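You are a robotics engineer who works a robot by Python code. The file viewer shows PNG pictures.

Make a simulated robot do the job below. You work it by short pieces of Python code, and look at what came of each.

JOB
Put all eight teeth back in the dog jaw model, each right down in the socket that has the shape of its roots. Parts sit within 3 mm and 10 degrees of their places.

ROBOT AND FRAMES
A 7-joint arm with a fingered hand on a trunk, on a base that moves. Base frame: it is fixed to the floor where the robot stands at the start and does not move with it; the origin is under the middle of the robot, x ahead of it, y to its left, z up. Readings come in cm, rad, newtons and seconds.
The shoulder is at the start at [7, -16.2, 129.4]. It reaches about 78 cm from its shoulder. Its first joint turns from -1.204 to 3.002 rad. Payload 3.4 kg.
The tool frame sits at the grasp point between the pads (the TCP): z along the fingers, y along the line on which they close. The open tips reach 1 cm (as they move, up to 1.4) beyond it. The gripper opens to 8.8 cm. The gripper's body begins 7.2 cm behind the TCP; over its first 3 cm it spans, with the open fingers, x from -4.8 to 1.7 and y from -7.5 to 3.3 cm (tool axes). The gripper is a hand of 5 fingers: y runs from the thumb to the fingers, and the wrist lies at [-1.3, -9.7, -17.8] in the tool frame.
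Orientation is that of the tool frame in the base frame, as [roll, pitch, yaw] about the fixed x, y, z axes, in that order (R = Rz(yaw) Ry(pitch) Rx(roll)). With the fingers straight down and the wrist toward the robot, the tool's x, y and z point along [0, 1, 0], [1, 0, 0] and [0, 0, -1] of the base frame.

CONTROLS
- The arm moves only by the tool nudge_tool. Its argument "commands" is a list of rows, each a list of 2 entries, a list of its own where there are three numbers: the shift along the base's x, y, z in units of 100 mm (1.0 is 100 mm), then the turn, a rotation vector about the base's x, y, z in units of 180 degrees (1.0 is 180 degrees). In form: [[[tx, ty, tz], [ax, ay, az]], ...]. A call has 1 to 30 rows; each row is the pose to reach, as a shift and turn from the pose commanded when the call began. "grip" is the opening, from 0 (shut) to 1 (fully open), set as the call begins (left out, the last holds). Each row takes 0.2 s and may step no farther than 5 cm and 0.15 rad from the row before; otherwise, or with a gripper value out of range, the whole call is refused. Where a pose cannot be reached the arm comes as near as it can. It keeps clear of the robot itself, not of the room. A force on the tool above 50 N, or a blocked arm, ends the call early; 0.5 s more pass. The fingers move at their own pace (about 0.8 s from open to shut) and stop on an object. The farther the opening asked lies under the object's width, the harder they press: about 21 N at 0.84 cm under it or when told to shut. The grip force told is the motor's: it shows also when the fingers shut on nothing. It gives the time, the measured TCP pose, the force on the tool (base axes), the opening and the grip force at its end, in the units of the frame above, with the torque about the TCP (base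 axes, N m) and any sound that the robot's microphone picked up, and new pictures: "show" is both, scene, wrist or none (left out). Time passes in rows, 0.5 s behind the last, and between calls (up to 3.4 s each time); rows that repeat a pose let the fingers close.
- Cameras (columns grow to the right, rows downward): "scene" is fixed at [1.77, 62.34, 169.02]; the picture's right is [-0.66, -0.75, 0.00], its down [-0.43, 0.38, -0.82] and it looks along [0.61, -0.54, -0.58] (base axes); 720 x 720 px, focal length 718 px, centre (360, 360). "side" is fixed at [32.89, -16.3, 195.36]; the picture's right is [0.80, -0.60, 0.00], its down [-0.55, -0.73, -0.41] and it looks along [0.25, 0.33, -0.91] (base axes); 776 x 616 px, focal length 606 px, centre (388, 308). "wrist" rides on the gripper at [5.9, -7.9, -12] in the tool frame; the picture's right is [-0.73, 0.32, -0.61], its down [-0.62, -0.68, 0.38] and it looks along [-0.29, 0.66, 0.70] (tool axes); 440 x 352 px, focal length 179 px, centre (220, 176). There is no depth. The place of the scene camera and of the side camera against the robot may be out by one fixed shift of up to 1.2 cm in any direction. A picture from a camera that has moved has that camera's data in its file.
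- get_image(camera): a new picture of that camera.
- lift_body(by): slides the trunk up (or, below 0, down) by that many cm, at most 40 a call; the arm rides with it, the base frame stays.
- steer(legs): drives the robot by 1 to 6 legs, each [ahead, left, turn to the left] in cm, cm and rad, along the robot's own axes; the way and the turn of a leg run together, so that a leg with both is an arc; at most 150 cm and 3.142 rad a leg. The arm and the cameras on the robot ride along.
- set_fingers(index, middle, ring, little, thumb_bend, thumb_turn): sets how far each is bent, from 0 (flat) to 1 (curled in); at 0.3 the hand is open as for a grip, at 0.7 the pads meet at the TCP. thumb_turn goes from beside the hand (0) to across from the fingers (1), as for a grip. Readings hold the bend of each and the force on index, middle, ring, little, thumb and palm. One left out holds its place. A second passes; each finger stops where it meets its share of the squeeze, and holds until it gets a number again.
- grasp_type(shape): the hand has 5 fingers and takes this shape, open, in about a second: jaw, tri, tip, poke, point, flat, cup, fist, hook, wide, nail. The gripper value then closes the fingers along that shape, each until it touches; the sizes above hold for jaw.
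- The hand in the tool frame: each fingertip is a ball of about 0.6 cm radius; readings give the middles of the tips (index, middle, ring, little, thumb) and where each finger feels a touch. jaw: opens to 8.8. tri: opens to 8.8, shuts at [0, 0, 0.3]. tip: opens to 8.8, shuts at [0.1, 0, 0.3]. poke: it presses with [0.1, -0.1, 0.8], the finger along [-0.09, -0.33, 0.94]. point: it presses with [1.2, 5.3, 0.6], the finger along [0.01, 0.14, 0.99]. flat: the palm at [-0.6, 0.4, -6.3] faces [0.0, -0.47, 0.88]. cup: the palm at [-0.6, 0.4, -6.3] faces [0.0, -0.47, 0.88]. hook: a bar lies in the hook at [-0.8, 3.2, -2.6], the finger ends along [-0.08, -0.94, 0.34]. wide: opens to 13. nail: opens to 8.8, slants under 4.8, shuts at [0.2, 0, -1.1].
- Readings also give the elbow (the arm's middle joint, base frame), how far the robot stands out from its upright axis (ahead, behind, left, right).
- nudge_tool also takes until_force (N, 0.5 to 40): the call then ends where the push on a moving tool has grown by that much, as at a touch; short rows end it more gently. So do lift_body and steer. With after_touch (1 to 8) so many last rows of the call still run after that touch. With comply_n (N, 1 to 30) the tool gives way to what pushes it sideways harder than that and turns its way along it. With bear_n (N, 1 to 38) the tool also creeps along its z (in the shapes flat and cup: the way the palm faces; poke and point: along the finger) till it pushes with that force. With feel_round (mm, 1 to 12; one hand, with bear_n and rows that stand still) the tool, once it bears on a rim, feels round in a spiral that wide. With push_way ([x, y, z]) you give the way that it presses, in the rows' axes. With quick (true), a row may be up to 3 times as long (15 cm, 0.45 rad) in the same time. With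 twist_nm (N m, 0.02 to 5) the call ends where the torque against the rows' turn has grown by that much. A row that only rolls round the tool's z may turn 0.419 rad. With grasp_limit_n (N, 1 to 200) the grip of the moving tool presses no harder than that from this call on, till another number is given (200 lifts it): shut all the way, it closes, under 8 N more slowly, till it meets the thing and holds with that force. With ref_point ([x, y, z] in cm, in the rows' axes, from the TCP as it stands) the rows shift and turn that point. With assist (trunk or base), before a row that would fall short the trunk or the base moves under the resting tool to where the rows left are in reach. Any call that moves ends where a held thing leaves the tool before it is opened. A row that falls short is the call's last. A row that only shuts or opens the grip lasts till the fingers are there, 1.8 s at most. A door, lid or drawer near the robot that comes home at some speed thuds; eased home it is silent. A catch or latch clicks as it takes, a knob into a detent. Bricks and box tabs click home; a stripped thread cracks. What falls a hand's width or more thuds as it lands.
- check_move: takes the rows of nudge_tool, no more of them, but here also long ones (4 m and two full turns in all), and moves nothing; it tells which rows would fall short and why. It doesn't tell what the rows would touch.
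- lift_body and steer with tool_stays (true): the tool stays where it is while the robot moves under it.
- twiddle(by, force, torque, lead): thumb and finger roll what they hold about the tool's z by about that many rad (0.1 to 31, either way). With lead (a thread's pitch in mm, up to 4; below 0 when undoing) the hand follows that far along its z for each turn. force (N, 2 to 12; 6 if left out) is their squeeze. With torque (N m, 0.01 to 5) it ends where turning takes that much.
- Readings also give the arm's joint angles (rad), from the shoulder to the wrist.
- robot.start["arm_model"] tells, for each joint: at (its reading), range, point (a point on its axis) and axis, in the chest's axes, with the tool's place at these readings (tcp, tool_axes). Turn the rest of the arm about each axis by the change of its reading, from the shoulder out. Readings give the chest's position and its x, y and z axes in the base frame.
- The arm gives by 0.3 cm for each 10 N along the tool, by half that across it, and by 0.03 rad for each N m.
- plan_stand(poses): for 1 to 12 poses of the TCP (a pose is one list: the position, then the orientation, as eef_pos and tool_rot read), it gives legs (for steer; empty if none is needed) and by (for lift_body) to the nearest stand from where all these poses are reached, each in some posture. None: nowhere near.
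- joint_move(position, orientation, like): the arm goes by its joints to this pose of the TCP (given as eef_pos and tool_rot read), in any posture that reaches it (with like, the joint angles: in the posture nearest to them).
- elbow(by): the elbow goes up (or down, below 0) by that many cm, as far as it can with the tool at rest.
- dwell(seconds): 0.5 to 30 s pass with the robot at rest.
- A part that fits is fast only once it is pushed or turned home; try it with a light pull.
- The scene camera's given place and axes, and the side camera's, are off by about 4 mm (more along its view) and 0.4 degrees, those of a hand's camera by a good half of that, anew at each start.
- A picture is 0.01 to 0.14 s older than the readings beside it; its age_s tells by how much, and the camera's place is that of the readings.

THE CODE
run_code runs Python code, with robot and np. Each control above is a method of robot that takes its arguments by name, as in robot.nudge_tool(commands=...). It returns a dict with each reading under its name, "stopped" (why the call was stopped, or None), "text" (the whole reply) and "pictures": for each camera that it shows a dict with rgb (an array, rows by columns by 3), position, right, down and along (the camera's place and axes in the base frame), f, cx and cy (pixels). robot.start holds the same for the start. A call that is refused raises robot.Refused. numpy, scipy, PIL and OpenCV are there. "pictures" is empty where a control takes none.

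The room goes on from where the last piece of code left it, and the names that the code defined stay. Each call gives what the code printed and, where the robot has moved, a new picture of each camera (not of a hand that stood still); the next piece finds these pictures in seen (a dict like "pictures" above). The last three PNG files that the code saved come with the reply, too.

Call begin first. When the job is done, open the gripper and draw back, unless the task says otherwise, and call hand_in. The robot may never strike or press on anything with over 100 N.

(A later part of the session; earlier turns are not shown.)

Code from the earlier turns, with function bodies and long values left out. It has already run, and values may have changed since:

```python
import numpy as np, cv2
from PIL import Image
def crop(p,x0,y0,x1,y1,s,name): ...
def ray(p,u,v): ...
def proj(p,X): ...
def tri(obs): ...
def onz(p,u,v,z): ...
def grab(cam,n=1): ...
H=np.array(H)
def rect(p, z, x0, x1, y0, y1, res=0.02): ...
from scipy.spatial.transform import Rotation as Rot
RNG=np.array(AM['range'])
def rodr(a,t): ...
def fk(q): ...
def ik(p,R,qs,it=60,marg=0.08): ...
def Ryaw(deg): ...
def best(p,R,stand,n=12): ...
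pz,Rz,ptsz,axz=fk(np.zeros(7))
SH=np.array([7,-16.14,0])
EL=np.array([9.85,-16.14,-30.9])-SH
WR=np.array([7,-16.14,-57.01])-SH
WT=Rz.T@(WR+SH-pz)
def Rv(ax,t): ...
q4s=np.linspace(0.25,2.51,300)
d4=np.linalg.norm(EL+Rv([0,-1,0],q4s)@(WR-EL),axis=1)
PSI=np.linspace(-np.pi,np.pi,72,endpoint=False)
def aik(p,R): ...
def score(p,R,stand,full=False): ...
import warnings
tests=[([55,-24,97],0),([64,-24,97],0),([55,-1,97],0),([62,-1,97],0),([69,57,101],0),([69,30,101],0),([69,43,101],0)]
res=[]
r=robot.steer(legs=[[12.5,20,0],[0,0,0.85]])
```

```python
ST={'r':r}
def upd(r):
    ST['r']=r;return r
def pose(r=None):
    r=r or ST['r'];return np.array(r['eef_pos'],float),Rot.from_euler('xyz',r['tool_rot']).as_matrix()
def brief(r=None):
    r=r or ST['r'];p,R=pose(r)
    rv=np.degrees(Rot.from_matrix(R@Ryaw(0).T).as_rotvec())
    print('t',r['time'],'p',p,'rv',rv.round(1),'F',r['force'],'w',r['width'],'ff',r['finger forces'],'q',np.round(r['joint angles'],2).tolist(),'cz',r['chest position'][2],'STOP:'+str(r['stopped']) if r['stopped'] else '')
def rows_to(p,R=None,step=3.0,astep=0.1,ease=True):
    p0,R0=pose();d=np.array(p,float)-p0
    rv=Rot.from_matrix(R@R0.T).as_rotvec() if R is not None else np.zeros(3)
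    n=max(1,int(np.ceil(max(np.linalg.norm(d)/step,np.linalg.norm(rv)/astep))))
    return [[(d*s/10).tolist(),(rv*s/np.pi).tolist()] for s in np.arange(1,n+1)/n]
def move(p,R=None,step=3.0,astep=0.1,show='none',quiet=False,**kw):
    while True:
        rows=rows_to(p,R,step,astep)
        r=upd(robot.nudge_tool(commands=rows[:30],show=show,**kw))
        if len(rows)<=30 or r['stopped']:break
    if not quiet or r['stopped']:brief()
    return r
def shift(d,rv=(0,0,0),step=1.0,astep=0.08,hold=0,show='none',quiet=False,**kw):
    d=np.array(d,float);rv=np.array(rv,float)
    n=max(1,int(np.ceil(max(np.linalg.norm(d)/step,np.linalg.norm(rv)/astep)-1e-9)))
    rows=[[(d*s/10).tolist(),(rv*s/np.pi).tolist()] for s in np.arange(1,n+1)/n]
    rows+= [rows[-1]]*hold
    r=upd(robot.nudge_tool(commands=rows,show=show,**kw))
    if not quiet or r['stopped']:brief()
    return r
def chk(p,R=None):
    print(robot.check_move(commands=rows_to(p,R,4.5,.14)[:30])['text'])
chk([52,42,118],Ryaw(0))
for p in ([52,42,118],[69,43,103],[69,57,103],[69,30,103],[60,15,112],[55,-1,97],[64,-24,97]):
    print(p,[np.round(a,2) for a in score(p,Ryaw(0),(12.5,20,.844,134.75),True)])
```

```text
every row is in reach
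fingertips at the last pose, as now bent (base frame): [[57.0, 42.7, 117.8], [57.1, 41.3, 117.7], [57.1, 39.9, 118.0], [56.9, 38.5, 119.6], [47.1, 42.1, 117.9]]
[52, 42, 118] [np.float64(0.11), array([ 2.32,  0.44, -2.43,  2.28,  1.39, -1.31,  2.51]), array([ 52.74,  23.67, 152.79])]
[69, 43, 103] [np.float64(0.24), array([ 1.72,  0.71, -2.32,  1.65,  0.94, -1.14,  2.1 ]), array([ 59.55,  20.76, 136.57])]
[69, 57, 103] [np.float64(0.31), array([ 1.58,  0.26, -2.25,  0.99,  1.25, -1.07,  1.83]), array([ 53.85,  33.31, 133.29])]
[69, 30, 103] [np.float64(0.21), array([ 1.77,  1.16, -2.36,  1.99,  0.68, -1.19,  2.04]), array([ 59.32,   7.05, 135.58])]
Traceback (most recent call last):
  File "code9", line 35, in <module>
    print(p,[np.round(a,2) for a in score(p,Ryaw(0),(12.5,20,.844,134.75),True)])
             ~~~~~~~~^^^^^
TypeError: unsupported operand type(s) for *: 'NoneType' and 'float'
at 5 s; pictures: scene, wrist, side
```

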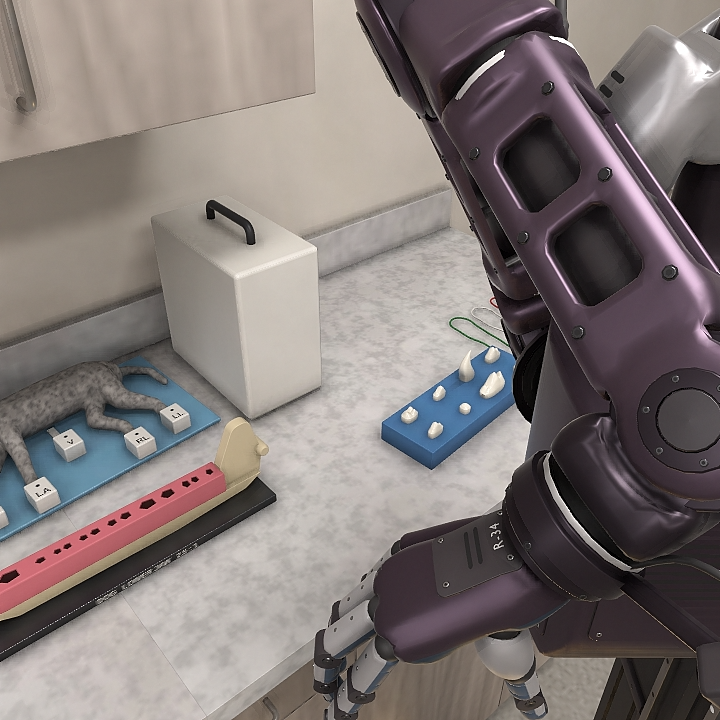

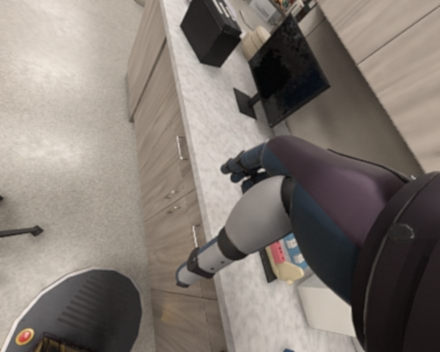

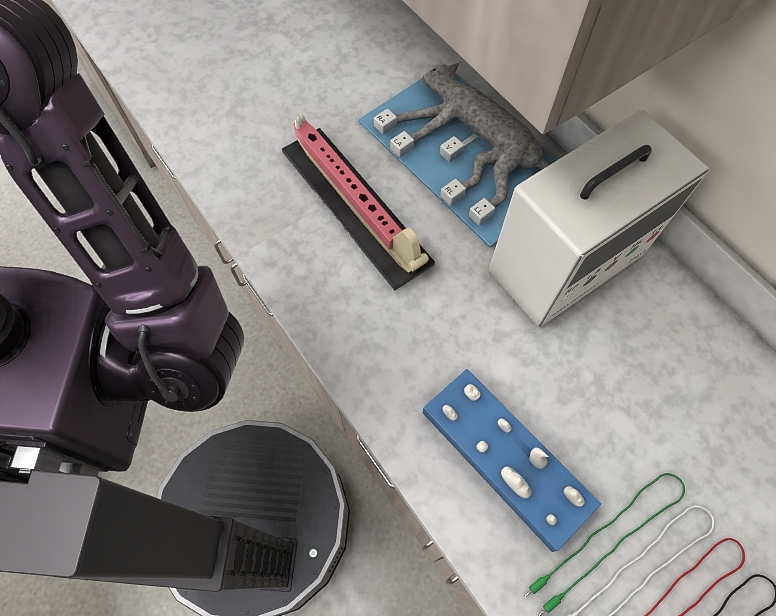

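```python
def fmap(p,R,stand):
    bx,by,h,cz=stand;Rc=rodr([0,0,1],h);c=np.array([bx,by,cz])
    Q,E=aik(Rc.T@(np.array(p)-c),Rc.T@R)
    if len(Q)==0: return 'none'
    m=np.minimum(Q-RNG[:,0],RNG[:,1]-Q);m[:,3]=9;m=m.min(1)
    E=E@Rc.T+c
    # order by elbow angle around the shoulder-wrist axis, 0=up
    s=Rc@SH+c;w=np.array(p)+R@WT;b=(w-s)/np.linalg.norm(w-s);u=np.array([0,0,1.])-b*b[2];u/=np.linalg.norm(u);v=np.cross(b,u)
    ang=np.degrees(np.arctan2((E-s)@v,(E-s)@u))
    out=''
    for sg in(1,-1):
        for a in range(-150,151,6):
            k=(np.abs(ang-a)<=3.01)&(np.sign(Q[:,5])==sg)
            mm=m[k].max() if k.any() else -1
            out+='.' if mm<0 else str(min(9,int(mm*10)))
        out+=' | '
    return out+' q4 %.2f'%Q[0,3]
stand=(12.5,20,.844,134.75)
for p in ([52,42,118],[69,57,103],[69,43,103],[69,30,103],[69,30,108],[62,30,106],[62,20,104],[62,10,104],[62,0,104],[62,0,97],[55,0,97],[55,0,103],[55,-9,97],[63,-16,97],[56,-24,97],[64,-24,97]):
    print(str(p).ljust(15),fmap(p,Ryaw(0),stand))
for y in (45,90,135,180,-135,-90,-45):
    print(y)
    for p in ([62,-1,103],[56,-17,103]):print(str(p).ljust(15),fmap(p,Ryaw(y),stand))
```

```text
[52, 42, 118]   ...............................010................. | ...............................010................. |  q4 2.28
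[69, 57, 103]   100...............0............01232211100......... | 100............................01232211100......... |  q4 0.99
[69, 43, 103]   00................0..............0221100........... | 000...............0..............0221100........... |  q4 1.65
[69, 30, 103]   ..00..........00110.........001000.21100........... | ..00..........001100........001000.21100........... |  q4 1.99
[69, 30, 108]   ...............00110........00122211010............ | ...............00110........00122211010............ |  q4 2.06
[62, 30, 106]   .................0............111100............... | .................00...........111100............... |  q4 2.28
[62, 20, 104]   ...........0010000..........00001111100............ | ...........001122110.......023332211100............ |  q4 2.38
[62, 10, 104]   .............00111111000..........00111111100...... | .............00112221110..0125554443332211100...... |  q4 2.37
[62, 0, 104]    ...............01123433332100.....0222111001210.... | ...............011233100.0123444433322111001210.... |  q4 2.22
[62, 0, 97]     .............0001111112222110.......011100222210... | .............0001111110..01345432211111100223322110 |  q4 2.07
[55, 0, 97]     .................00112222221100..........012110...0 | .................000...012232110000000...0122322100 |  q4 2.25
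[55, 0, 103]    ..................012233322110.....00.....011100... | ..................010...0234443322110.....011100... |  q4 2.39
[55, -9, 97]    ................0112334432111111.........00...01100 | ................011100...0111111100......0112332100 |  q4 2.01
[63, -16, 97]   ............00112244556633221111022100.....00111211 | ............00112244444322211..01221110000122333211 |  q4 1.56
[56, -24, 97]   .................2............001100.....0112232110 | .................2............00.100.....0112232110 |  q4 1.38
[64, -24, 97]   ..................241..........01112221110122333221 | ..................241............112221110122333221 |  q4 1.14
45
[62, -1, 103]   .................0123345555544444332221110112100... | .................0111000011223411332221110112100... |  q4 1.89
[56, -17, 103]  ..................01122111112222111000....000...... | ..................011221111110...01000....000...... |  q4 1.45
90
[62, -1, 103]   ..................0112334455566555544322110........ | .....................0011221....01234322110........ |  q4 1.56
[56, -17, 103]  .....................0001111111111000.............. | .....................000110....011000.............. |  q4 1.09
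135
[62, -1, 103]   ..................0001122222222211000.............. | ..................0000........0111000.............. |  q4 1.36
[56, -17, 103]  .......................0000........................ | ................................................... |  q4 1.00
180
[62, -1, 103]   ..............0011222111222221100.................. | ..............0011220........0000.................. |  q4 1.43
[56, -17, 103]  ............0011222333332221110.................... | ............00112100....011100..................... |  q4 1.27
-135
[62, -1, 103]   .......00122444433222112233432210.................. | .......001224444320...122110....................... |  q4 1.71
[56, -17, 103]  .....01134455544444455555555432110................. | .....0113445554421..01343322211110................. |  q4 1.66
-90
[62, -1, 103]   ....022222111100000221111334443110................. | ....022344455444322...........0000................. |  q4 2.04
[56, -17, 103]  ..0....011233444320.1344555544432210............... | ..0112335554444444556310..0122332210............... |  q4 1.97
-45
[62, -1, 103]   ....0111222222100.......00111222221100............. | ....011123344443332222221...0233221100............. |  q4 2.24
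[56, -17, 103]  ........0011223322221110......001100.......1000.... | ........0011223344545432...132221100.......1000.... |  q4 2.05
at 5 s; pictures: none, as the robot has not moved
```

```python
move([56,46,116],Ryaw(0))
move([62,46,110],Ryaw(0))
W={}
for sh in ('tri','tip'):
    r=upd(robot.grasp_type(shape=sh));print(sh,r['fingertips'],r['bend'])
    for g in (0.35,0.15,0):
        r=shift([0,0,0],grip=g,hold=3,quiet=True);print(g,r['width'],r['fingertips'],r['bend'],r['finger forces'])
        W[sh,g]=grab('wrist')
im=np.vstack([np.hstack([W[sh,g]['rgb'] for g in (0.35,0.15,0)]) for sh in('tri','tip')])
Image.fromarray(im).save('a.png')
print(r['text'])
```

```text
t 9.5 p [ 56.24  46.26 115.97] rv [-0.2  0.   0.1] F [1.1, 0.0, 0.2] w 8.79 ff [0.1, 0.0, 0.1, 0.1, 0.1, 0.0] q [2.24, 0.37, -2.5, 2.04, -1.76, 1.2, -0.76] cz 134.8 
t 10.6 p [ 61.94  45.88 109.98] rv [ 0.2  0.  -0. ] F [0.4, -0.3, -0.2] w 8.79 ff [0.0, 0.1, 0.0, 0.0, 0.1, 0.1] q [2.01, 0.52, -2.46, 1.89, -1.98, 1.2, -0.84] cz 134.68 
tri [[0.7, 4.89, 0.19], [-0.68, 4.94, 0.32], [-2.2, -0.65, -4.23], [-3.08, -0.74, -4.65], [-0.06, -5.04, 0.07]] [0.31, 0.3, 0.92, 0.92, 0.3, 0.97]
0.35 3.03 [[0.82, 2.12, 0.32], [-0.67, 2.17, 0.3], [-2.08, -0.57, -4.55], [-3.1, -0.74, -5.24], [-0.02, -2.18, 0.15]] [0.56, 0.56, 0.95, 0.96, 0.56, 1.0] [0.0, 0.0, 0.0, 0.0, 0.0, 0.0]
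0.15 1.38 [[0.63, 1.23, 0.3], [-0.74, 1.17, 0.28], [-2.08, -0.57, -4.55], [-3.1, -0.74, -5.24], [0.0, -1.25, 0.22]] [0.64, 0.64, 0.95, 0.96, 0.64, 1.0] [0.0, 0.0, 0.1, 0.0, 0.0, 0.0]
0 0.0 [[0.8, -0.17, 0.19], [-0.77, -0.7, -0.23], [-2.06, -0.66, -5.22], [-3.0, -0.53, -5.75], [0.13, 0.95, -0.31]] [0.73, 0.75, 0.99, 1.0, 0.74, 1.0] [0.1, 0.0, 0.0, 0.0, 0.0, 0.1]
tip [[0.08, 4.39, 0.43], [-0.76, -0.45, -3.97], [-2.1, -0.62, -4.97], [-3.08, -0.71, -5.37], [-0.1, -4.53, 0.27]] [0.34, 0.93, 0.97, 0.98, 0.34, 0.99]
0.35 2.76 [[0.04, 2.09, 0.4], [-0.71, -0.29, -3.94], [-2.04, -0.58, -4.56], [-3.02, -0.7, -5.21], [-0.02, -2.24, 0.23]] [0.56, 0.93, 0.95, 0.96, 0.57, 1.0] [0.1, 0.0, 0.1, 0.0, 0.0, 0.0]
0.15 1.19 [[-0.02, 1.23, 0.37], [-0.71, -0.29, -3.94], [-2.09, -0.61, -4.7], [-3.08, -0.72, -5.22], [-0.03, -1.31, 0.27]] [0.63, 0.93, 0.95, 0.96, 0.64, 1.0] [0.0, 0.1, 0.0, 0.1, 0.0, 0.0]
0 0.0 [[0.44, -0.74, -0.09], [-0.69, -0.25, -4.4], [-2.12, -0.62, -5.08], [-3.05, -0.69, -5.63], [-0.52, 0.4, -0.06]] [0.75, 0.97, 0.98, 0.99, 0.72, 1.0] [0.0, 0.0, 0.0, 0.0, 0.0, 0.0]
time: 22.8
eef_pos: [61.93, 45.93, 109.99]
tool_rot: [-3.141, -0.006, 1.57]
force: [-1.1, 1.2, 0.7]
mean force: [-0.03, -0.04, -0.08]
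moment: [-0.02, 0.03, -0.01]
width: 0.0
finger_force: 21.5
shape: tip
bend: [0.75, 0.97, 0.98, 0.99, 0.72, 1.0]
finger forces: [0.0, 0.0, 0.0, 0.0, 0.0, 0.0]
fingertips: [[0.44, -0.74, -0.09], [-0.69, -0.25, -4.4], [-2.12, -0.62, -5.08], [-3.05, -0.69, -5.63], [-0.52, 0.4, -0.06]]
joint angles: [2.012, 0.515, -2.461, 1.885, -1.981, 1.203, -0.845]
elbow: [56.85, 24.91, 144.6]
joints allow a turn about the tool's z of: [0.873, -1.222]
trunk travel left (down, up): [-83.4, 10.6]
robot x, y, heading: [12.41, 20.28, 0.845]
stands out: [55.6, 26.1, 26.1, 37.4]
chest position: [12.82, 19.98, 134.68]
chest axes: [[0.6648, 0.747, -0.0009], [-0.747, 0.6648, 0.0015], [0.0017, -0.0003, 1.0]]
at 23 s; pictures: scene, wrist, side, a.png
```

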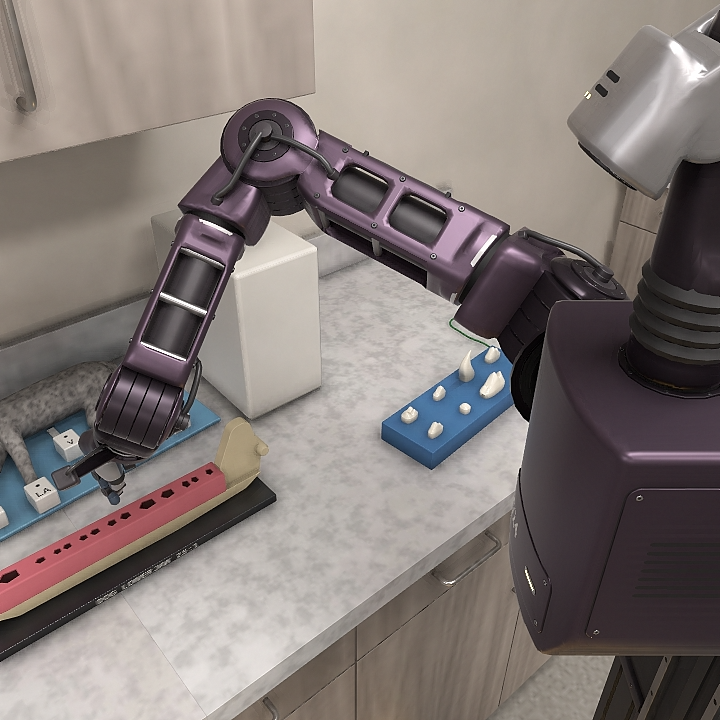

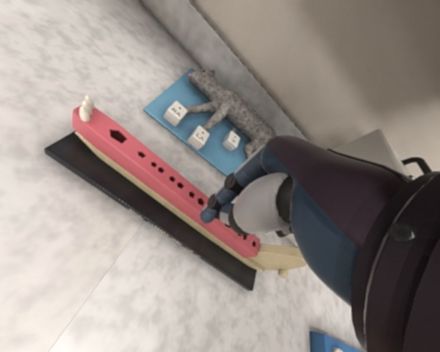

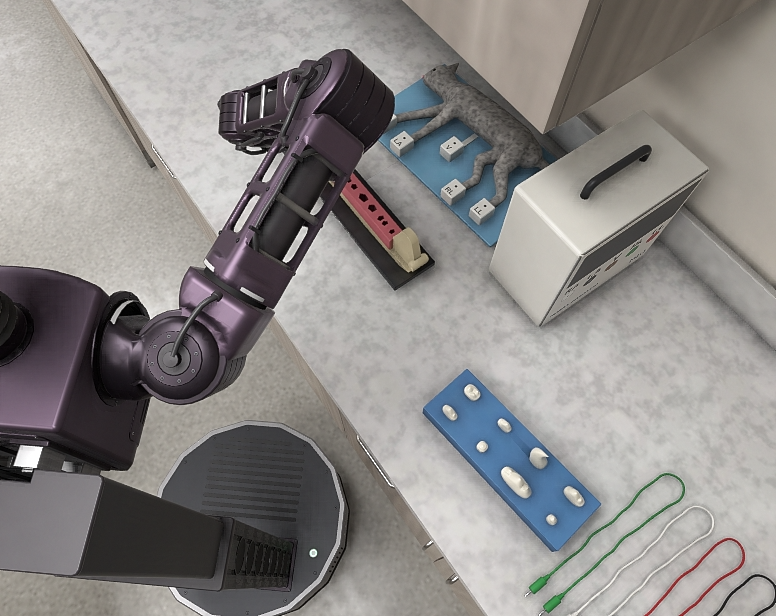

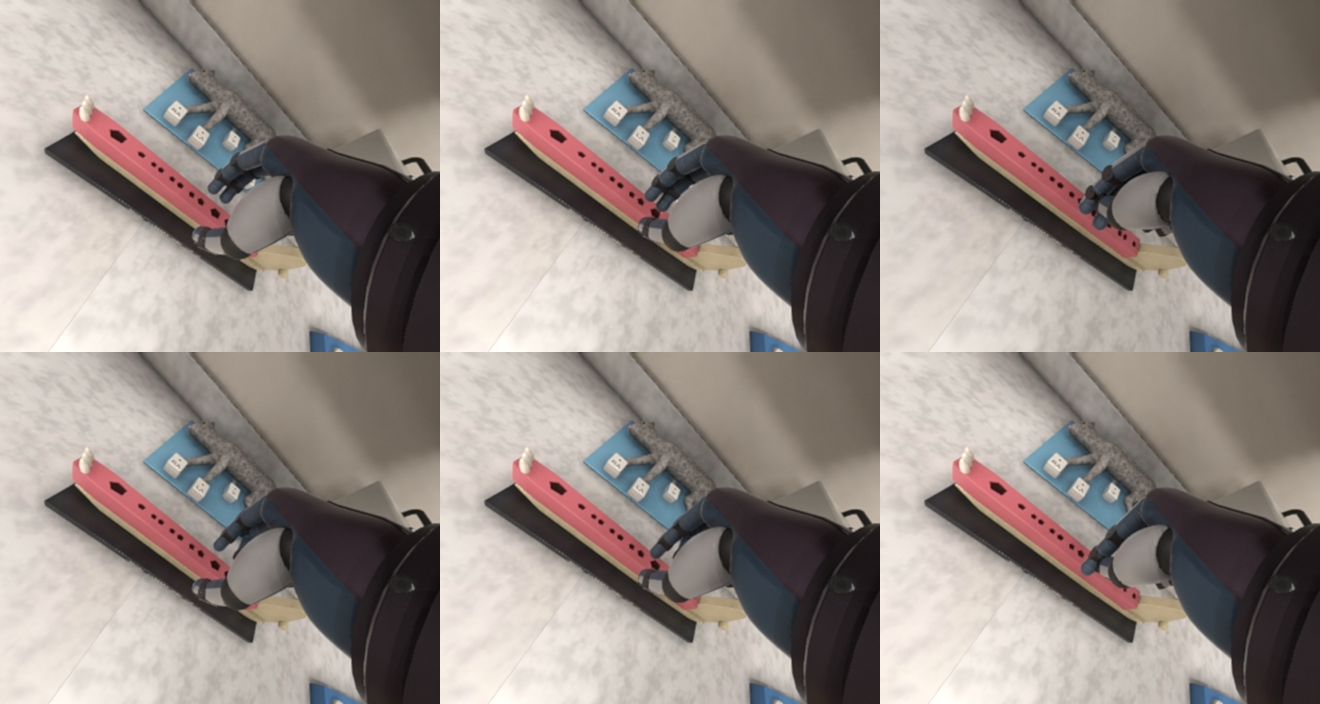

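```python
def snap(n=2,cam='wrist'):
    p=grab(cam,n);p['tp'],p['tR']=pose();p['tips']=np.array(ST['r']['fingertips']);return p
shift([0,0,0],grip=0.8,hold=2)
CAL=[]
for p,y in [([68,50,106],0),([69,54,104],0),([69,47,104],15),([69,42,104],0),([69,36,104],0),([66,36,105],25),([70,38,108],-15),([66,44,108],-20),([70,46,110],20)]:
    move(p,Ryaw(y),step=2);upd(robot.dwell(seconds=0.5))
    CAL.append(snap())
im=np.vstack([np.hstack([c['rgb'] for c in CAL[i*3:i*3+3]]) for i in range(3)])
Image.fromarray(im).save('a.png')
```

```text
t 28.5 p [ 61.93  45.93 109.99] rv [ 0.3  0.  -0. ] F [-0.4, -0.3, -0.1] w 7.52 ff [0.0, 0.0, 0.0, 0.1, 0.0, 0.0] q [2.01, 0.52, -2.46, 1.88, -1.98, 1.2, -0.84] cz 134.68 
t 30.0 p [ 67.84  50.   105.98] rv [ 0.2  0.1 -0. ] F [0.2, -0.5, 0.3] w 7.52 ff [0.0, 0.0, 0.0, 0.0, 0.0, 0.0] q [1.75, 0.51, -2.29, 1.48, -2.03, 1.16, -1.1] cz 134.98 
t 31.7 p [ 68.95  54.   104.07] rv [-0.5  0.1  0. ] F [-0.7, 0.0, -0.2] w 7.52 ff [0.1, 0.0, 0.0, 0.0, 0.0, 0.1] q [1.62, 0.39, -2.2, 1.2, -2.0, 1.14, -1.24] cz 135.01 
t 33.6 p [ 69.2   46.87 104.01] rv [-0.1 -0.3 15. ] F [-0.4, -0.6, 0.9] w 7.52 ff [0.0, 0.0, 0.1, 0.0, 0.1, 0.1] q [1.68, 0.7, -2.22, 1.6, -2.26, 1.04, -1.3] cz 134.64 
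t 35.1 p [ 68.85  42.22 104.05] rv [ 0.3 -0.1  0.2] F [-0.6, -0.1, 0.5] w 7.52 ff [0.0, 0.1, 0.1, 0.1, 0.0, 0.0] q [1.69, 0.78, -2.22, 1.72, -2.25, 1.23, -1.08] cz 134.71 
t 36.9 p [ 69.04  35.83 104.  ] rv [-0.1  0.3  0.1] F [0.4, -0.7, 0.0] w 7.52 ff [0.0, 0.0, 0.0, 0.1, 0.0, 0.0] q [1.73, 0.98, -2.26, 1.88, -2.34, 1.23, -1.1] cz 134.71 
t 38.8 p [ 65.93  36.02 105.05] rv [ 0.1 -0.2 24.9] F [0.2, -0.7, 0.3] w 7.52 ff [0.0, 0.0, 0.0, 0.1, 0.0, 0.0] q [1.84, 1.13, -2.3, 2.08, -2.45, 1.06, -1.43] cz 132.96 
t 41.2 p [ 70.08  38.06 107.92] rv [  0.2   0.4 -15.1] F [-0.4, -0.5, -0.4] w 7.52 ff [0.0, 0.0, 0.1, 0.0, 0.0, 0.1] q [1.89, 0.85, -2.28, 1.79, -2.06, 1.38, -0.99] cz 132.72 
t 43.0 p [ 65.96  43.94 108.06] rv [ -0.   -0.1 -20. ] F [0.0, -0.3, 0.9] w 7.52 ff [0.1, 0.0, 0.0, 0.0, 0.1, 0.0] q [1.94, 0.55, -2.39, 1.7, -1.84, 1.35, -0.79] cz 132.71 
t 45.4 p [ 69.94  46.03 110.16] rv [-0.2  0.  20.2] F [0.1, 0.4, -1.0] w 7.52 ff [0.1, 0.1, 0.0, 0.0, 0.1, 0.0] q [1.84, 0.82, -2.16, 1.7, -2.14, 1.09, -1.54] cz 133.26
at 46 s; pictures: scene, wrist, side, a.png
```

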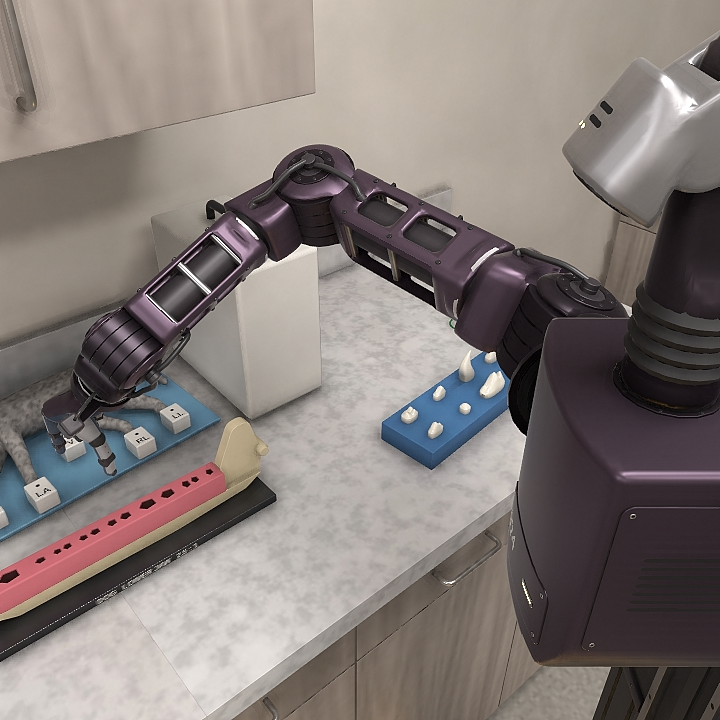

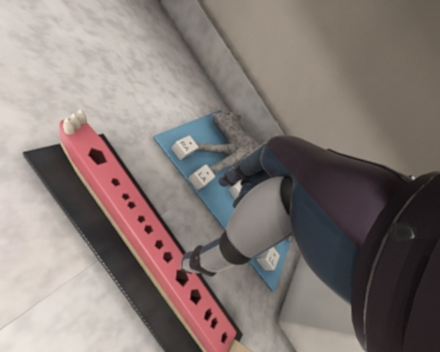

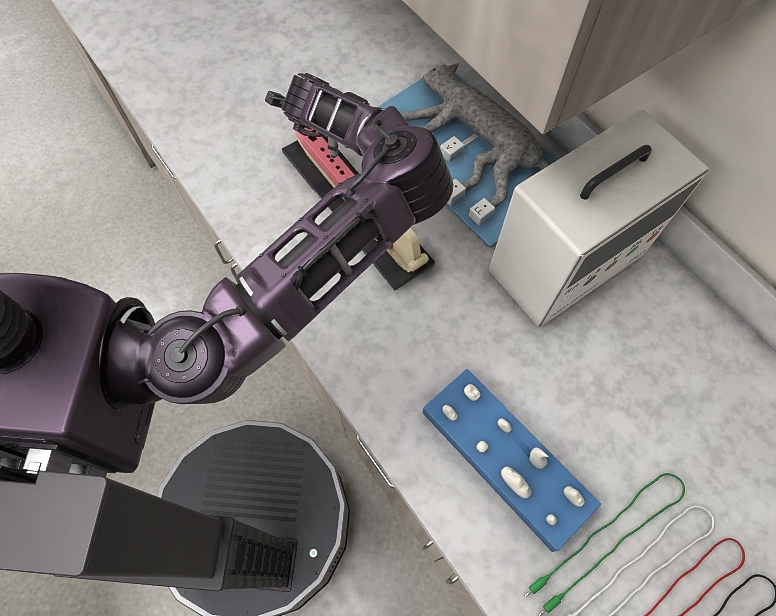

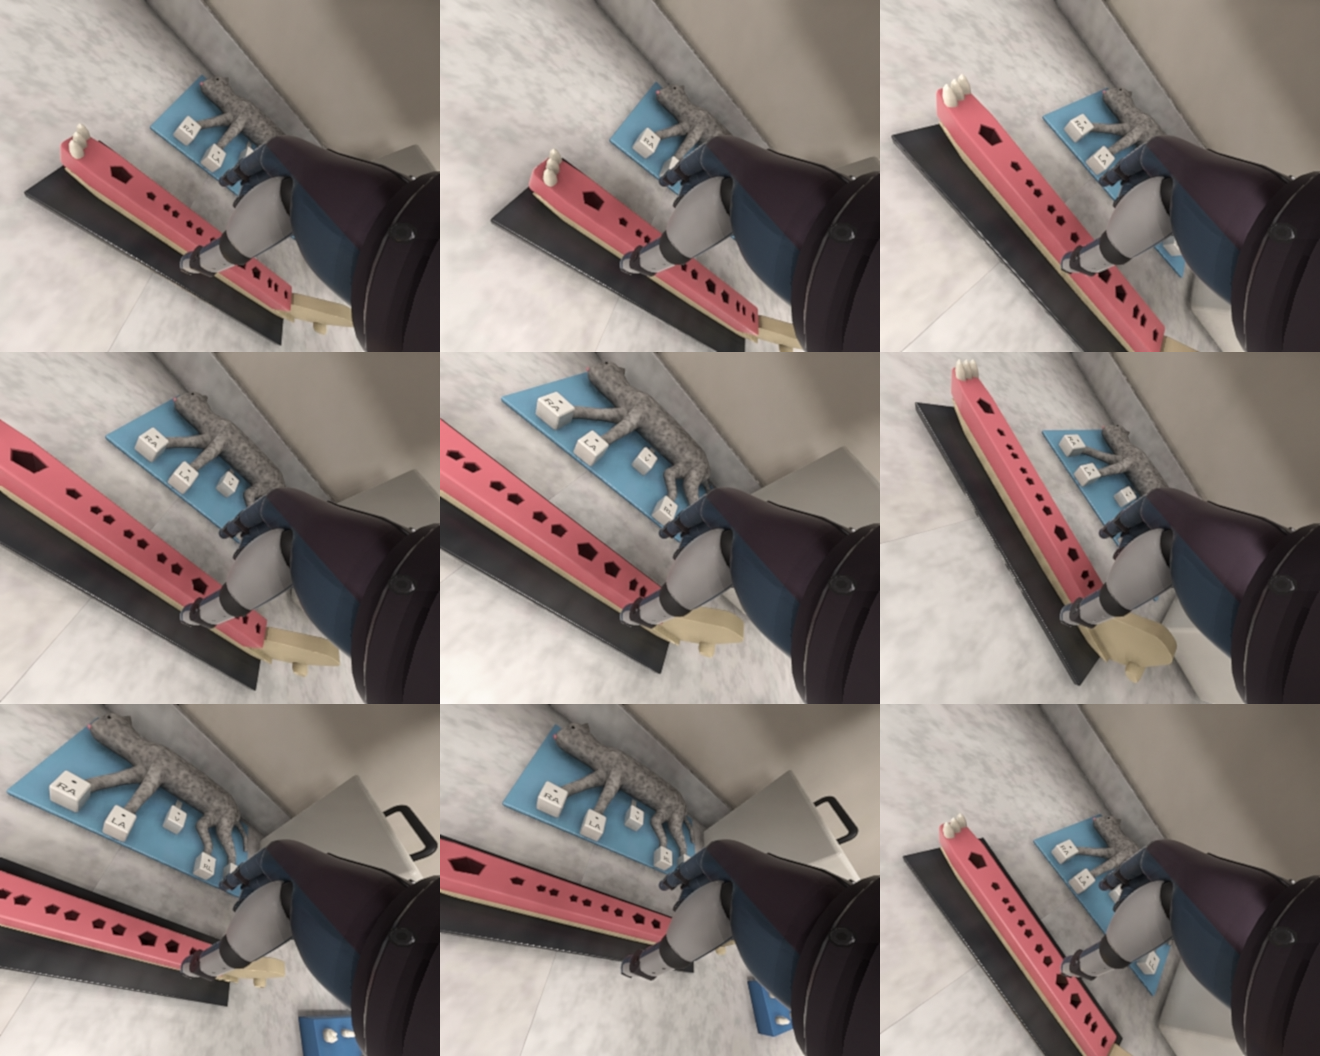

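```python
from scipy import ndimage as ndi
from scipy.optimize import least_squares
def holes(p,minA=5):
    im=p['f32'];R_,G_,B_=im[...,0],im[...,1],im[...,2]
    pink=(R_>1.35*G_)&(R_>100)
    filled=ndi.binary_fill_holes(pink)
    lab,n=ndi.label(filled&~pink);out=[]
    for i in range(1,n+1):
        m=lab==i
        if m.sum()<2 or R_[m].min()>90:continue
        m1=ndi.binary_dilation(m,iterations=1);ring=ndi.binary_dilation(m,iterations=3)&~m1&pink
        bg=np.median(R_[ring]);fg=R_[m].min()
        w=np.clip((bg*0.95-R_)/(bg*0.95-fg-8),0,1)*m1
        if w.sum()<minA:continue
        yy,xx=np.indices(w.shape)
        out.append(((w*xx).sum()/w.sum()+.5,(w*yy).sum()/w.sum()+.5,w.sum()))
    return np.array(out)
for c in CAL:
    c['h']=holes(c)
    Rc=np.array([c['right'],c['down'],c['along']]).T
    print((c['tR'].T@(c['position']-c['tp'])).round(2),np.degrees(Rot.from_matrix(c['tR'].T@Rc).as_rotvec()).round(2),len(c['h']))
    # rough place on z plane
    print('   ',[tuple(onz(c,u,v,99.8)[:2].round(1)) for u,v,a in c['h']][:13].__repr__().replace('np.float64',''))
```

```text
[  5.87  -7.86 -11.95] [-39.4   45.59 135.92] 10
    [((68.6), (58.0)), ((68.5), (54.4)), ((68.5), (52.3)), ((68.5), (51.1)), ((68.4), (49.1)), ((68.4), (47.7)), ((68.2), (37.9)), ((68.2), (35.2)), ((68.2), (33.9)), ((68.1), (31.7))]
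[  5.87  -7.74 -11.9 ] [-39.4   45.66 136.1 ] 9
    [((68.6), (58.1)), ((68.6), (54.5)), ((68.5), (52.5)), ((68.3), (43.9)), ((68.3), (41.0)), ((68.2), (38.2)), ((68.2), (35.5)), ((68.2), (34.2)), ((68.1), (32.1))]
[  5.9   -7.91 -12.03] [-39.46  45.42 136.14] 11
    [((68.5), (57.7)), ((68.5), (54.1)), ((68.5), (52.1)), ((68.4), (50.9)), ((68.4), (48.9)), ((68.4), (47.5)), ((68.4), (45.3)), ((68.2), (37.7)), ((68.1), (35.0)), ((68.1), (33.7)), ((68.1), (31.5))]
[  5.87  -7.79 -11.99] [-39.32  45.37 136.22] 10
    [((68.6), (57.9)), ((68.6), (54.3)), ((68.5), (52.3)), ((68.5), (51.0)), ((68.5), (49.1)), ((68.5), (47.6)), ((68.4), (45.4)), ((68.4), (43.6)), ((68.3), (40.7)), ((68.1), (31.7))]
[  5.91  -7.87 -12.  ] [-39.31  45.6  136.1 ] 9
    [((68.4), (52.1)), ((68.4), (50.9)), ((68.4), (48.9)), ((68.4), (47.4)), ((68.3), (45.3)), ((68.3), (43.5)), ((68.2), (40.5)), ((68.2), (37.7)), ((68.1), (35.0))]
[  5.88  -7.82 -11.95] [-39.37  45.64 136.19] 12
    [((68.5), (57.4)), ((68.4), (53.8)), ((68.4), (51.8)), ((68.4), (50.6)), ((68.3), (48.6)), ((68.3), (47.1)), ((68.3), (45.0)), ((68.2), (43.2)), ((68.2), (40.2)), ((68.1), (37.4)), ((68.1), (34.7)), ((68.1), (33.4))]
[  5.82  -7.86 -11.84] [-39.32  45.8  136.12] 7
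    [((68.6), (51.0)), ((68.6), (49.0)), ((68.6), (47.6)), ((68.6), (45.4)), ((68.5), (43.6)), ((68.5), (40.6)), ((68.4), (37.8))]
[  5.94  -7.78 -11.94] [-39.54  45.46 136.01] 10
    [((68.7), (58.0)), ((68.7), (54.4)), ((68.6), (52.4)), ((68.6), (51.2)), ((68.6), (49.2)), ((68.6), (47.7)), ((68.5), (45.5)), ((68.5), (43.7)), ((68.4), (40.7)), ((68.4), (37.9))]
[  5.85  -7.77 -11.85] [-39.43  45.57 136.11] 12
    [((68.6), (57.8)), ((68.5), (54.2)), ((68.5), (52.1)), ((68.5), (50.9)), ((68.4), (49.0)), ((68.4), (47.5)), ((68.4), (45.3)), ((68.3), (43.5)), ((68.2), (37.7)), ((68.1), (35.0)), ((68.1), (33.7)), ((68.1), (31.5))]
at 46 s; pictures: none, as the robot has not moved
```

```python
def Rc_(c):return np.array([c['right'],c['down'],c['along']]).T
cam_t=np.mean([c['tR'].T@(c['position']-c['tp']) for c in CAL],0)
cam_R=Rot.from_matrix([c['tR'].T@Rc_(c) for c in CAL]).mean().as_matrix()
Hg=H+[-.45,.9,0]
obs=[]
for i,c in enumerate(CAL):
    for u,v,a in c['h']:
        X=onz(c,u,v,99.8);j=np.argmin(np.linalg.norm((Hg+[0,(43-X[1])*0.015,0])[:,:2]-X[:2],axis=1));obs.append((i,j,u,v))
obs=np.array(obs)
def camof(c,x,mode):
    if mode=='pic':o,R=np.array(c['position']),Rc_(c)
    else:o,R=c['tp']+c['tR']@cam_t,c['tR']@cam_R
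    return o+R@x[:3],R@Rot.from_rotvec(x[3:6]).as_matrix()
def resid(x,mode):
    Hx=x[8:].reshape(-1,3);out=[]
    for i,c in enumerate(CAL):
        o,R=camof(c,x,mode);ob=obs[obs[:,0]==i];d=(Hx[ob[:,1].astype(int)]-o)@R
        n=d[:,:2]/d[:,2:];n=n*(1+x[7]*(n**2).sum(1,keepdims=True))
        out.append((n*(179.4+x[6])+[220,176]-ob[:,2:]).ravel())
    return np.r_[np.concatenate(out),x[:3]/.3*.3,x[3:6]/.005*.3,x[6]*1,x[7]*30]
for mode in('pic','eef'):
    s=least_squares(resid,np.r_[np.zeros(8),Hg.ravel()],args=(mode,),loss='soft_l1',f_scale=.5)
    print(mode,'rms',np.sqrt(np.mean(s.fun**2)),s.x[:8].round(4));print(s.x[8:].reshape(-1,3).round(2))
r=robot.get_image(camera='wrist');print(r['text'],r.keys());print(ST['r']['eef_pos'],ST['r']['tool_rot'])
```

```text
pic rms 0.3800015194532165 [ 5.3730e-01 -2.3770e-01  2.5830e-01 -9.0000e-04 -1.5000e-03 -5.0000e-04
 -2.3917e+00 -5.0000e-04]
[[69.11 57.81 99.77]
 [69.07 54.12 99.77]
 [69.   52.06 99.81]
 [68.98 50.82 99.81]
 [68.94 48.79 99.81]
 [68.91 47.29 99.82]
 [68.88 45.07 99.8 ]
 [68.84 43.25 99.76]
 [68.8  40.19 99.73]
 [68.71 37.31 99.81]
 [68.65 34.56 99.82]
 [68.63 33.27 99.87]
 [68.58 31.07 99.86]]
eef rms 0.39602545519570526 [ 7.540e-01 -2.337e-01 -4.033e-01  7.500e-03 -2.300e-03  3.000e-04
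 -9.710e-02  3.700e-03]
[[ 68.99  57.9  100.22]
 [ 68.95  54.2  100.23]
 [ 68.93  52.13 100.2 ]
 [ 68.92  50.9  100.19]
 [ 68.89  48.87 100.18]
 [ 68.86  47.38 100.2 ]
 [ 68.85  45.14 100.14]
 [ 68.79  43.3  100.14]
 [ 68.77  40.23 100.09]
 [ 68.74  37.32 100.11]
 [ 68.7   34.55 100.07]
 [ 68.69  33.27 100.11]
 [ 68.65  31.12 100.15]]
taken dict_keys(['stopped', 'text', 'taken', 'pictures'])
[69.91, 46.03, 110.16] [-3.141, 0.001, 1.923]
at 46 s; pictures: none, as the robot has not moved
```

```python
def mkcam(t,R,f=179.4):
    return dict(position=t,right=R[:,0],down=R[:,1],along=R[:,2],f=f,cx=220.,cy=176.)
move([60,46,110],Ryaw(0),step=2)
FT=[]
for sh,g in (('wide',1),('tip',1),('tip',0.5),('tip',0.2),('point',None),('cup',None)):
    r=upd(robot.grasp_type(shape=sh))
    if g is not None: shift([0,0,0],grip=g,hold=3,quiet=True)
    upd(robot.dwell(seconds=.5));FT.append(snap(3));print(sh,g,FT[-1]['tips'][[0,4]].tolist())
r=upd(robot.grasp_type(shape='tip'))
def zoom(p,box,s,circles=(),pts=(),lines=()):
    x0,y0,x1,y1=box;im=cv2.resize(np.ascontiguousarray(p['rgb'][y0:y1,x0:x1]),None,fx=s,fy=s,interpolation=cv2.INTER_CUBIC)
    for (u,v),rad,col in circles: cv2.circle(im,(int((u-x0)*s),int((v-y0)*s)),int(rad*s),col,1,cv2.LINE_AA)
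    for (u,v),col in pts: cv2.drawMarker(im,(int((u-x0)*s),int((v-y0)*s)),col,cv2.MARKER_CROSS,9,1)
    for L,col in lines: cv2.polylines(im,[np.round((np.array(L)-[x0,y0])*s*16).astype(np.int32)],False,col,1,cv2.LINE_AA,4)
    return im
cn=mkcam(cam_t,cam_R);cf=mkcam(cam_t+cam_R@[.54,-.24,.26],cam_R)
tiles=[]
for c in FT:
    cs=[]
    for cam,col in((cn,(0,255,0)),(cf,(255,0,0))):
        for X in c['tips'][[0,4]]:
            cs.append((proj(cam,X),0.6*179.4/((X-cam['position'])@cam['along']),col))
    tiles.append(zoom(c,(160,120,260,330),4,cs))
Image.fromarray(np.hstack(tiles[:3])).save('a.png');Image.fromarray(np.hstack(tiles[3:])).save('b.png')
```

```text
t 47.3 p [ 60.09  46.07 110.03] rv [-0.  -0.4 -0.2] F [0.7, 0.2, 0.3] w 7.52 ff [0.0, 0.0, 0.0, 0.0, 0.1, 0.0] q [1.95, 0.58, -2.27, 1.94, -2.0, 1.39, -0.88] cz 132.86 
wide 1 [[0.53, 7.12, -1.28], [0.03, -7.12, -1.33]]
tip 1 [[-0.01, 4.67, 0.31], [0.08, -5.0, 0.08]]
tip 0.5 [[0.06, 2.82, 0.32], [-0.01, -2.89, 0.25]]
tip 0.2 [[-0.01, 1.48, 0.33], [0.02, -1.51, 0.21]]
point None [[1.24, 5.24, 0.0], [1.55, 2.56, -2.25]]
cup None [[1.59, 8.32, -2.35], [4.53, 3.39, -2.81]]
at 63 s; pictures: scene, wrist, side, a.png, b.png
```

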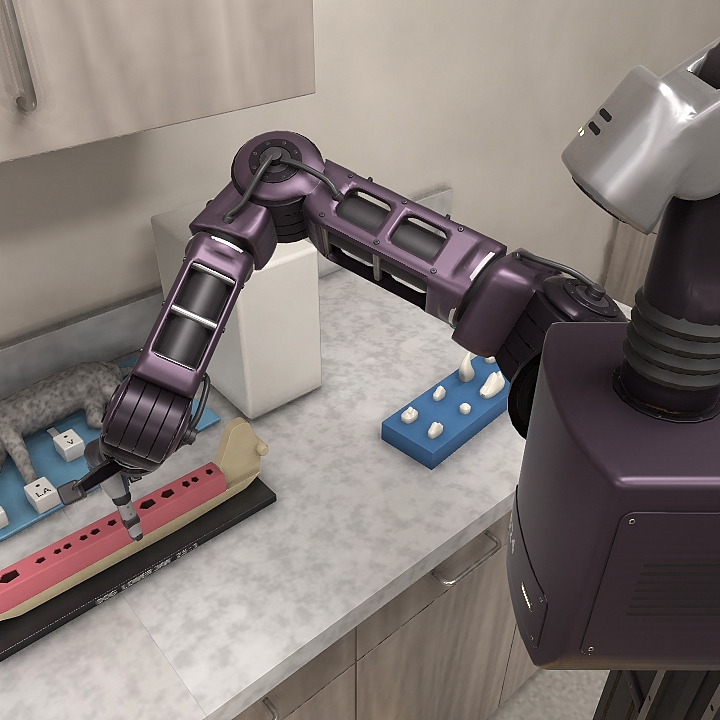

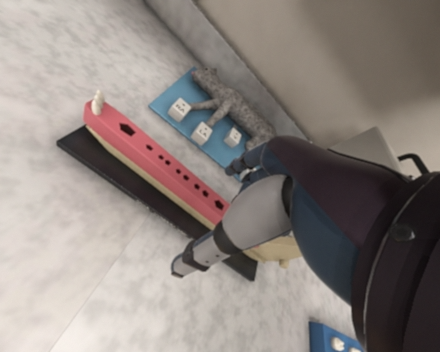

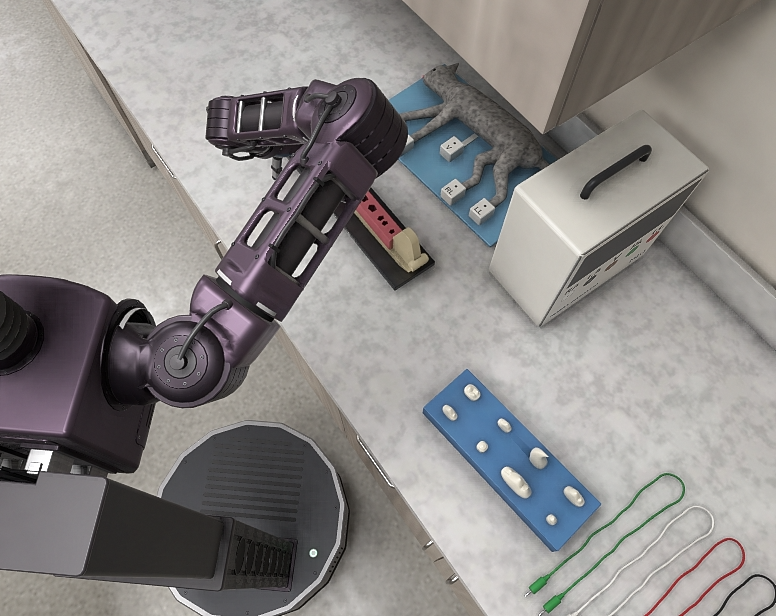

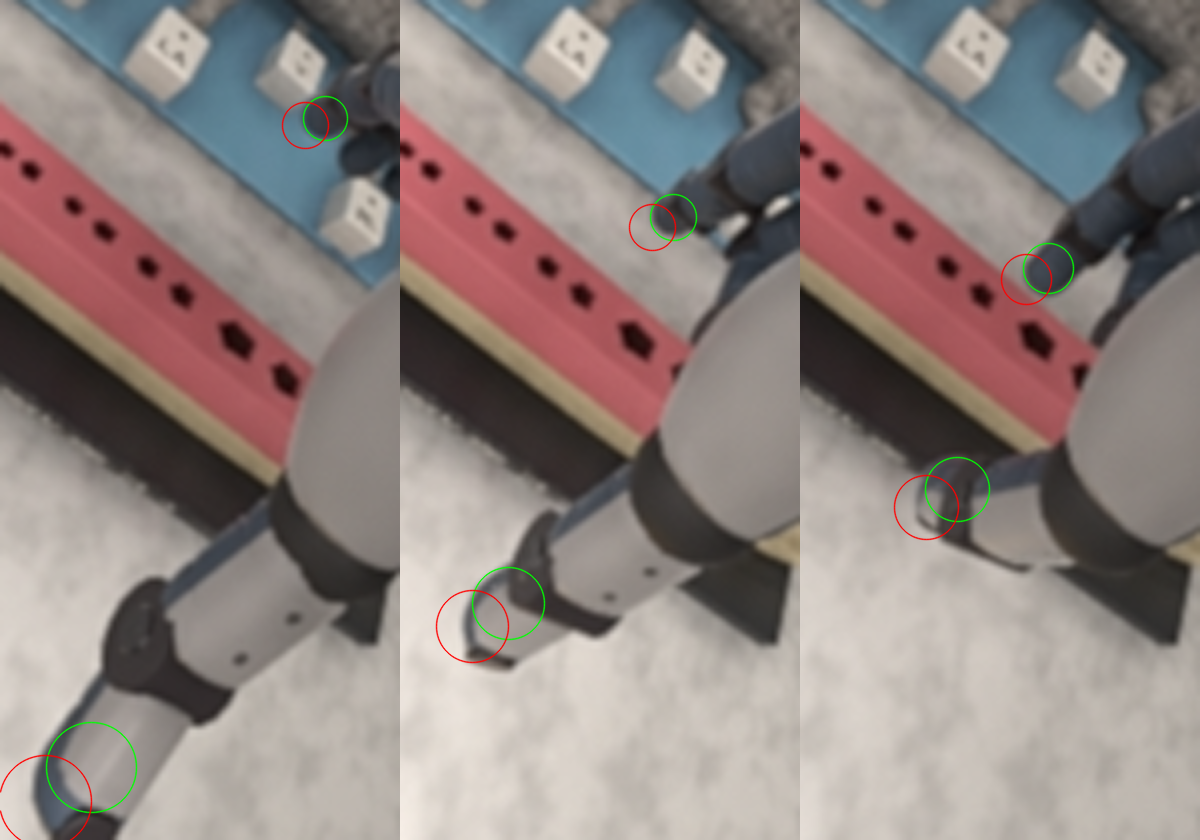

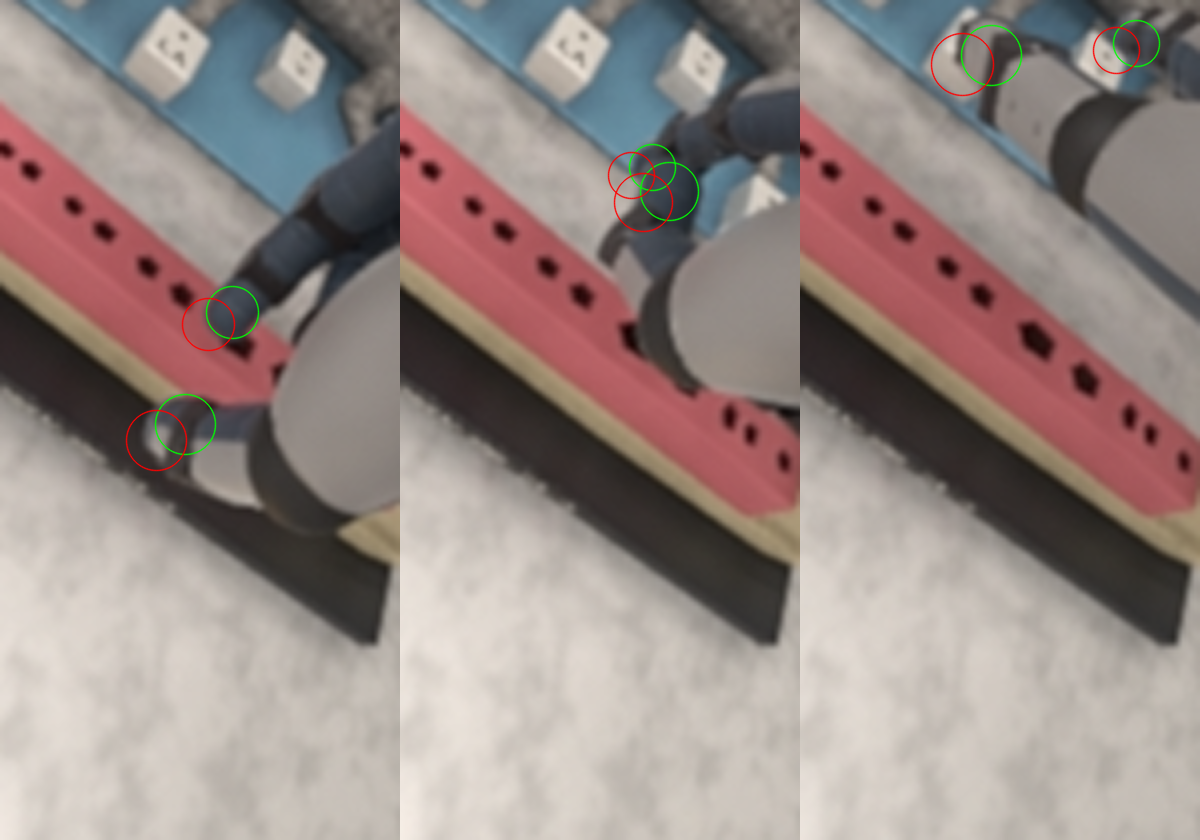

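```python
tipobs=[(FT[1]['tips'][0],(160+(673-400-1)/4,120+217/4)),(FT[2]['tips'][0],(160+(1046-800)/4,120+269/4)),(FT[3]['tips'][0],(160+230/4,120+312/4))]
def resid2(x,mode,sp=0.04,sr=0.002):
    Hx=x[6:6+39].reshape(-1,3);dx=x[45:].reshape(-1,6);out=[]
    t=cam_t+cam_R@x[:3];Rm=cam_R@Rot.from_rotvec(x[3:6]).as_matrix()
    for i,c in enumerate(CAL):
        if mode=='pic': tR=Rc_(c)@cam_R.T;tp=c['position']-tR@cam_t
        else: tR,tp=c['tR'],c['tp']
        tp=tp+dx[i,:3];tR=Rot.from_rotvec(dx[i,3:]).as_matrix()@tR
        cam=mkcam(tp+tR@t,tR@Rm);ob=obs[obs[:,0]==i]
        out.append((proj(cam,Hx[ob[:,1].astype(int)])-ob[:,2:]).ravel()/.2)
    cam=mkcam(t,Rm)
    for X,uv in tipobs: out.append((proj(cam,X)-uv)/1.0)
    return np.r_[np.concatenate(out),x[:3]/.2,x[3:6]/.004,dx[:,:3].ravel()/sp,dx[:,3:].ravel()/sr]
for mode in('pic','eef'):
    s=least_squares(resid2,np.r_[np.zeros(6),Hg.ravel(),np.zeros(54)],args=(mode,),loss='soft_l1',f_scale=2)
    print(mode,'cost',s.cost,s.x[:6].round(4));print(s.x[6:45].reshape(-1,3).round(2)[[0,4,8,12]]);print(s.x[45:].reshape(-1,6).round(3))
```

```text
pic cost 16.41272957793672 [ 6.81e-02  1.50e-02  4.27e-01 -7.00e-04  4.00e-04 -4.00e-04]
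[[69.07 57.85 99.1 ]
 [68.92 48.83 99.14]
 [68.76 40.23 99.13]
 [68.59 31.05 99.16]]
[[ 0.009  0.017 -0.011  0.001 -0.    -0.   ]
 [-0.01  -0.02   0.021 -0.002  0.    -0.   ]
 [-0.003  0.033 -0.044  0.002 -0.     0.001]
 [-0.013 -0.058 -0.003 -0.001  0.    -0.   ]
 [ 0.071 -0.022 -0.02  -0.001 -0.001 -0.001]
 [-0.018  0.043  0.009  0.001  0.     0.001]
 [-0.014  0.008  0.044  0.001  0.     0.   ]
 [-0.017  0.01  -0.017  0.     0.001 -0.001]
 [ 0.013 -0.017  0.022 -0.001 -0.     0.001]]
eef cost 18.16606213008059 [ 0.0456  0.0538  0.3018  0.0028  0.0012 -0.0012]
[[69.01 57.93 99.11]
 [68.89 48.87 99.15]
 [68.74 40.25 99.14]
 [68.6  31.02 99.15]]
[[-0.016  0.025 -0.009  0.     0.     0.002]
 [ 0.054  0.009  0.004  0.    -0.001  0.   ]
 [-0.104  0.029  0.018 -0.     0.001 -0.   ]
 [-0.025 -0.07   0.008 -0.     0.    -0.001]
 [ 0.048  0.001  0.016  0.001 -0.    -0.   ]
 [-0.008  0.03   0.005  0.001  0.    -0.   ]
 [-0.005 -0.02   0.003 -0.     0.     0.   ]
 [-0.013  0.005 -0.017 -0.     0.    -0.001]
 [ 0.05  -0.023 -0.028 -0.001 -0.001  0.001]]
at 63 s; pictures: none, as the robot has not moved
```

```python
shift([0,0,0],grip=0.12,hold=3)
move([69,55.6,103],Ryaw(0),step=2)
move([69,55.6,101.5],Ryaw(0),step=1)
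c=snap();CAL.append(c)
r=shift([0,0,-2.0],step=0.08,until_force=2.0)
print(r['text'])
c2=snap()
shift([0,0,2.5])
Image.fromarray(np.hstack([zoom(c,(140,140,280,280),4),zoom(c2,(140,140,280,280),4)])).save('a.png')
```

```text
t 67.8 p [ 60.14  46.05 110.02] rv [-0.  -0.3 -0.1] F [-0.1, -0.1, -0.1] w 0.94 ff [0.0, 0.0, 0.0, 0.0, 0.1, 0.1] q [1.95, 0.58, -2.27, 1.94, -2.0, 1.39, -0.88] cz 132.76 
t 70.0 p [ 68.99  55.63 102.73] rv [0.1 0.5 0.1] F [-0.2, 0.2, -1.0] w 0.95 ff [0.0, 0.1, 0.0, 0.0, 0.0, 0.1] q [1.65, 0.32, -2.27, 1.13, -1.9, 1.09, -1.26] cz 132.98 
t 70.7 p [ 68.89  55.57 101.44] rv [ 0.  -0.3  0. ] F [0.6, -0.2, 0.5] w 0.95 ff [0.0, 0.0, 0.0, 0.0, 0.0, 0.0] q [1.63, 0.31, -2.28, 1.12, -1.92, 1.08, -1.24] cz 132.97 
t 75.5 p [ 68.93  55.54 100.26] rv [ 0.  -0.3  0. ] F [-0.3, 0.1, 0.8] w 1.03 ff [0.6, 0.0, 0.0, 0.0, 0.0, 0.0] q [1.6, 0.3, -2.28, 1.08, -1.93, 1.06, -1.23] cz 132.97 STOP:stopped in row 21: the force on the tool changed by as much as was asked; the commanded pose now lies on the row's line, as far along as the tool got
time: 75.5
eef_pos: [68.93, 55.54, 100.26]
tool_rot: [3.137, 0.0, 1.571]
force: [-0.3, 0.1, 0.8]
moment: [0.03, -0.01, -0.02]
width: 1.03
finger_force: 0.1
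shape: tip
bend: [0.65, 0.93, 0.95, 0.96, 0.65, 1.0]
finger forces: [0.6, 0.0, 0.0, 0.0, 0.0, 0.0]
fingertips: [[-0.05, 1.05, 0.33], [-0.8, -0.33, -3.94], [-2.08, -0.63, -4.66], [-3.11, -0.71, -5.21], [-0.08, -1.19, 0.16]]
touch: [[0.33, 1.33, 1.03], -, -, -, -]
joint angles: [1.595, 0.302, -2.281, 1.084, -1.932, 1.065, -1.234]
elbow: [54.54, 32.2, 131.53]
joints allow a turn about the tool's z of: [0.524, -1.047]
trunk travel left (down, up): [-81.5, 12.5]
robot x, y, heading: [12.41, 20.28, 0.845]
stands out: [67.5, 26.1, 26.1, 31.1]
chest position: [12.76, 20.14, 132.97]
chest axes: [[0.6648, 0.747, -0.0012], [-0.747, 0.6648, 0.0013], [0.0018, 0.0001, 1.0]]
stopped in row 21: the force on the tool changed by as much as was asked; the commanded pose now lies on the row's line, as far along as the tool got
t 76.4 p [ 68.99  55.46 102.7 ] rv [ 0.1 -0.3  0. ] F [-0.2, 0.2, -1.3] w 1.1 ff [0.1, 0.0, 0.0, 0.0, 0.0, 0.0] q [1.65, 0.32, -2.27, 1.14, -1.92, 1.1, -1.24] cz 132.97
at 76 s; pictures: scene, wrist, side, a.png
```

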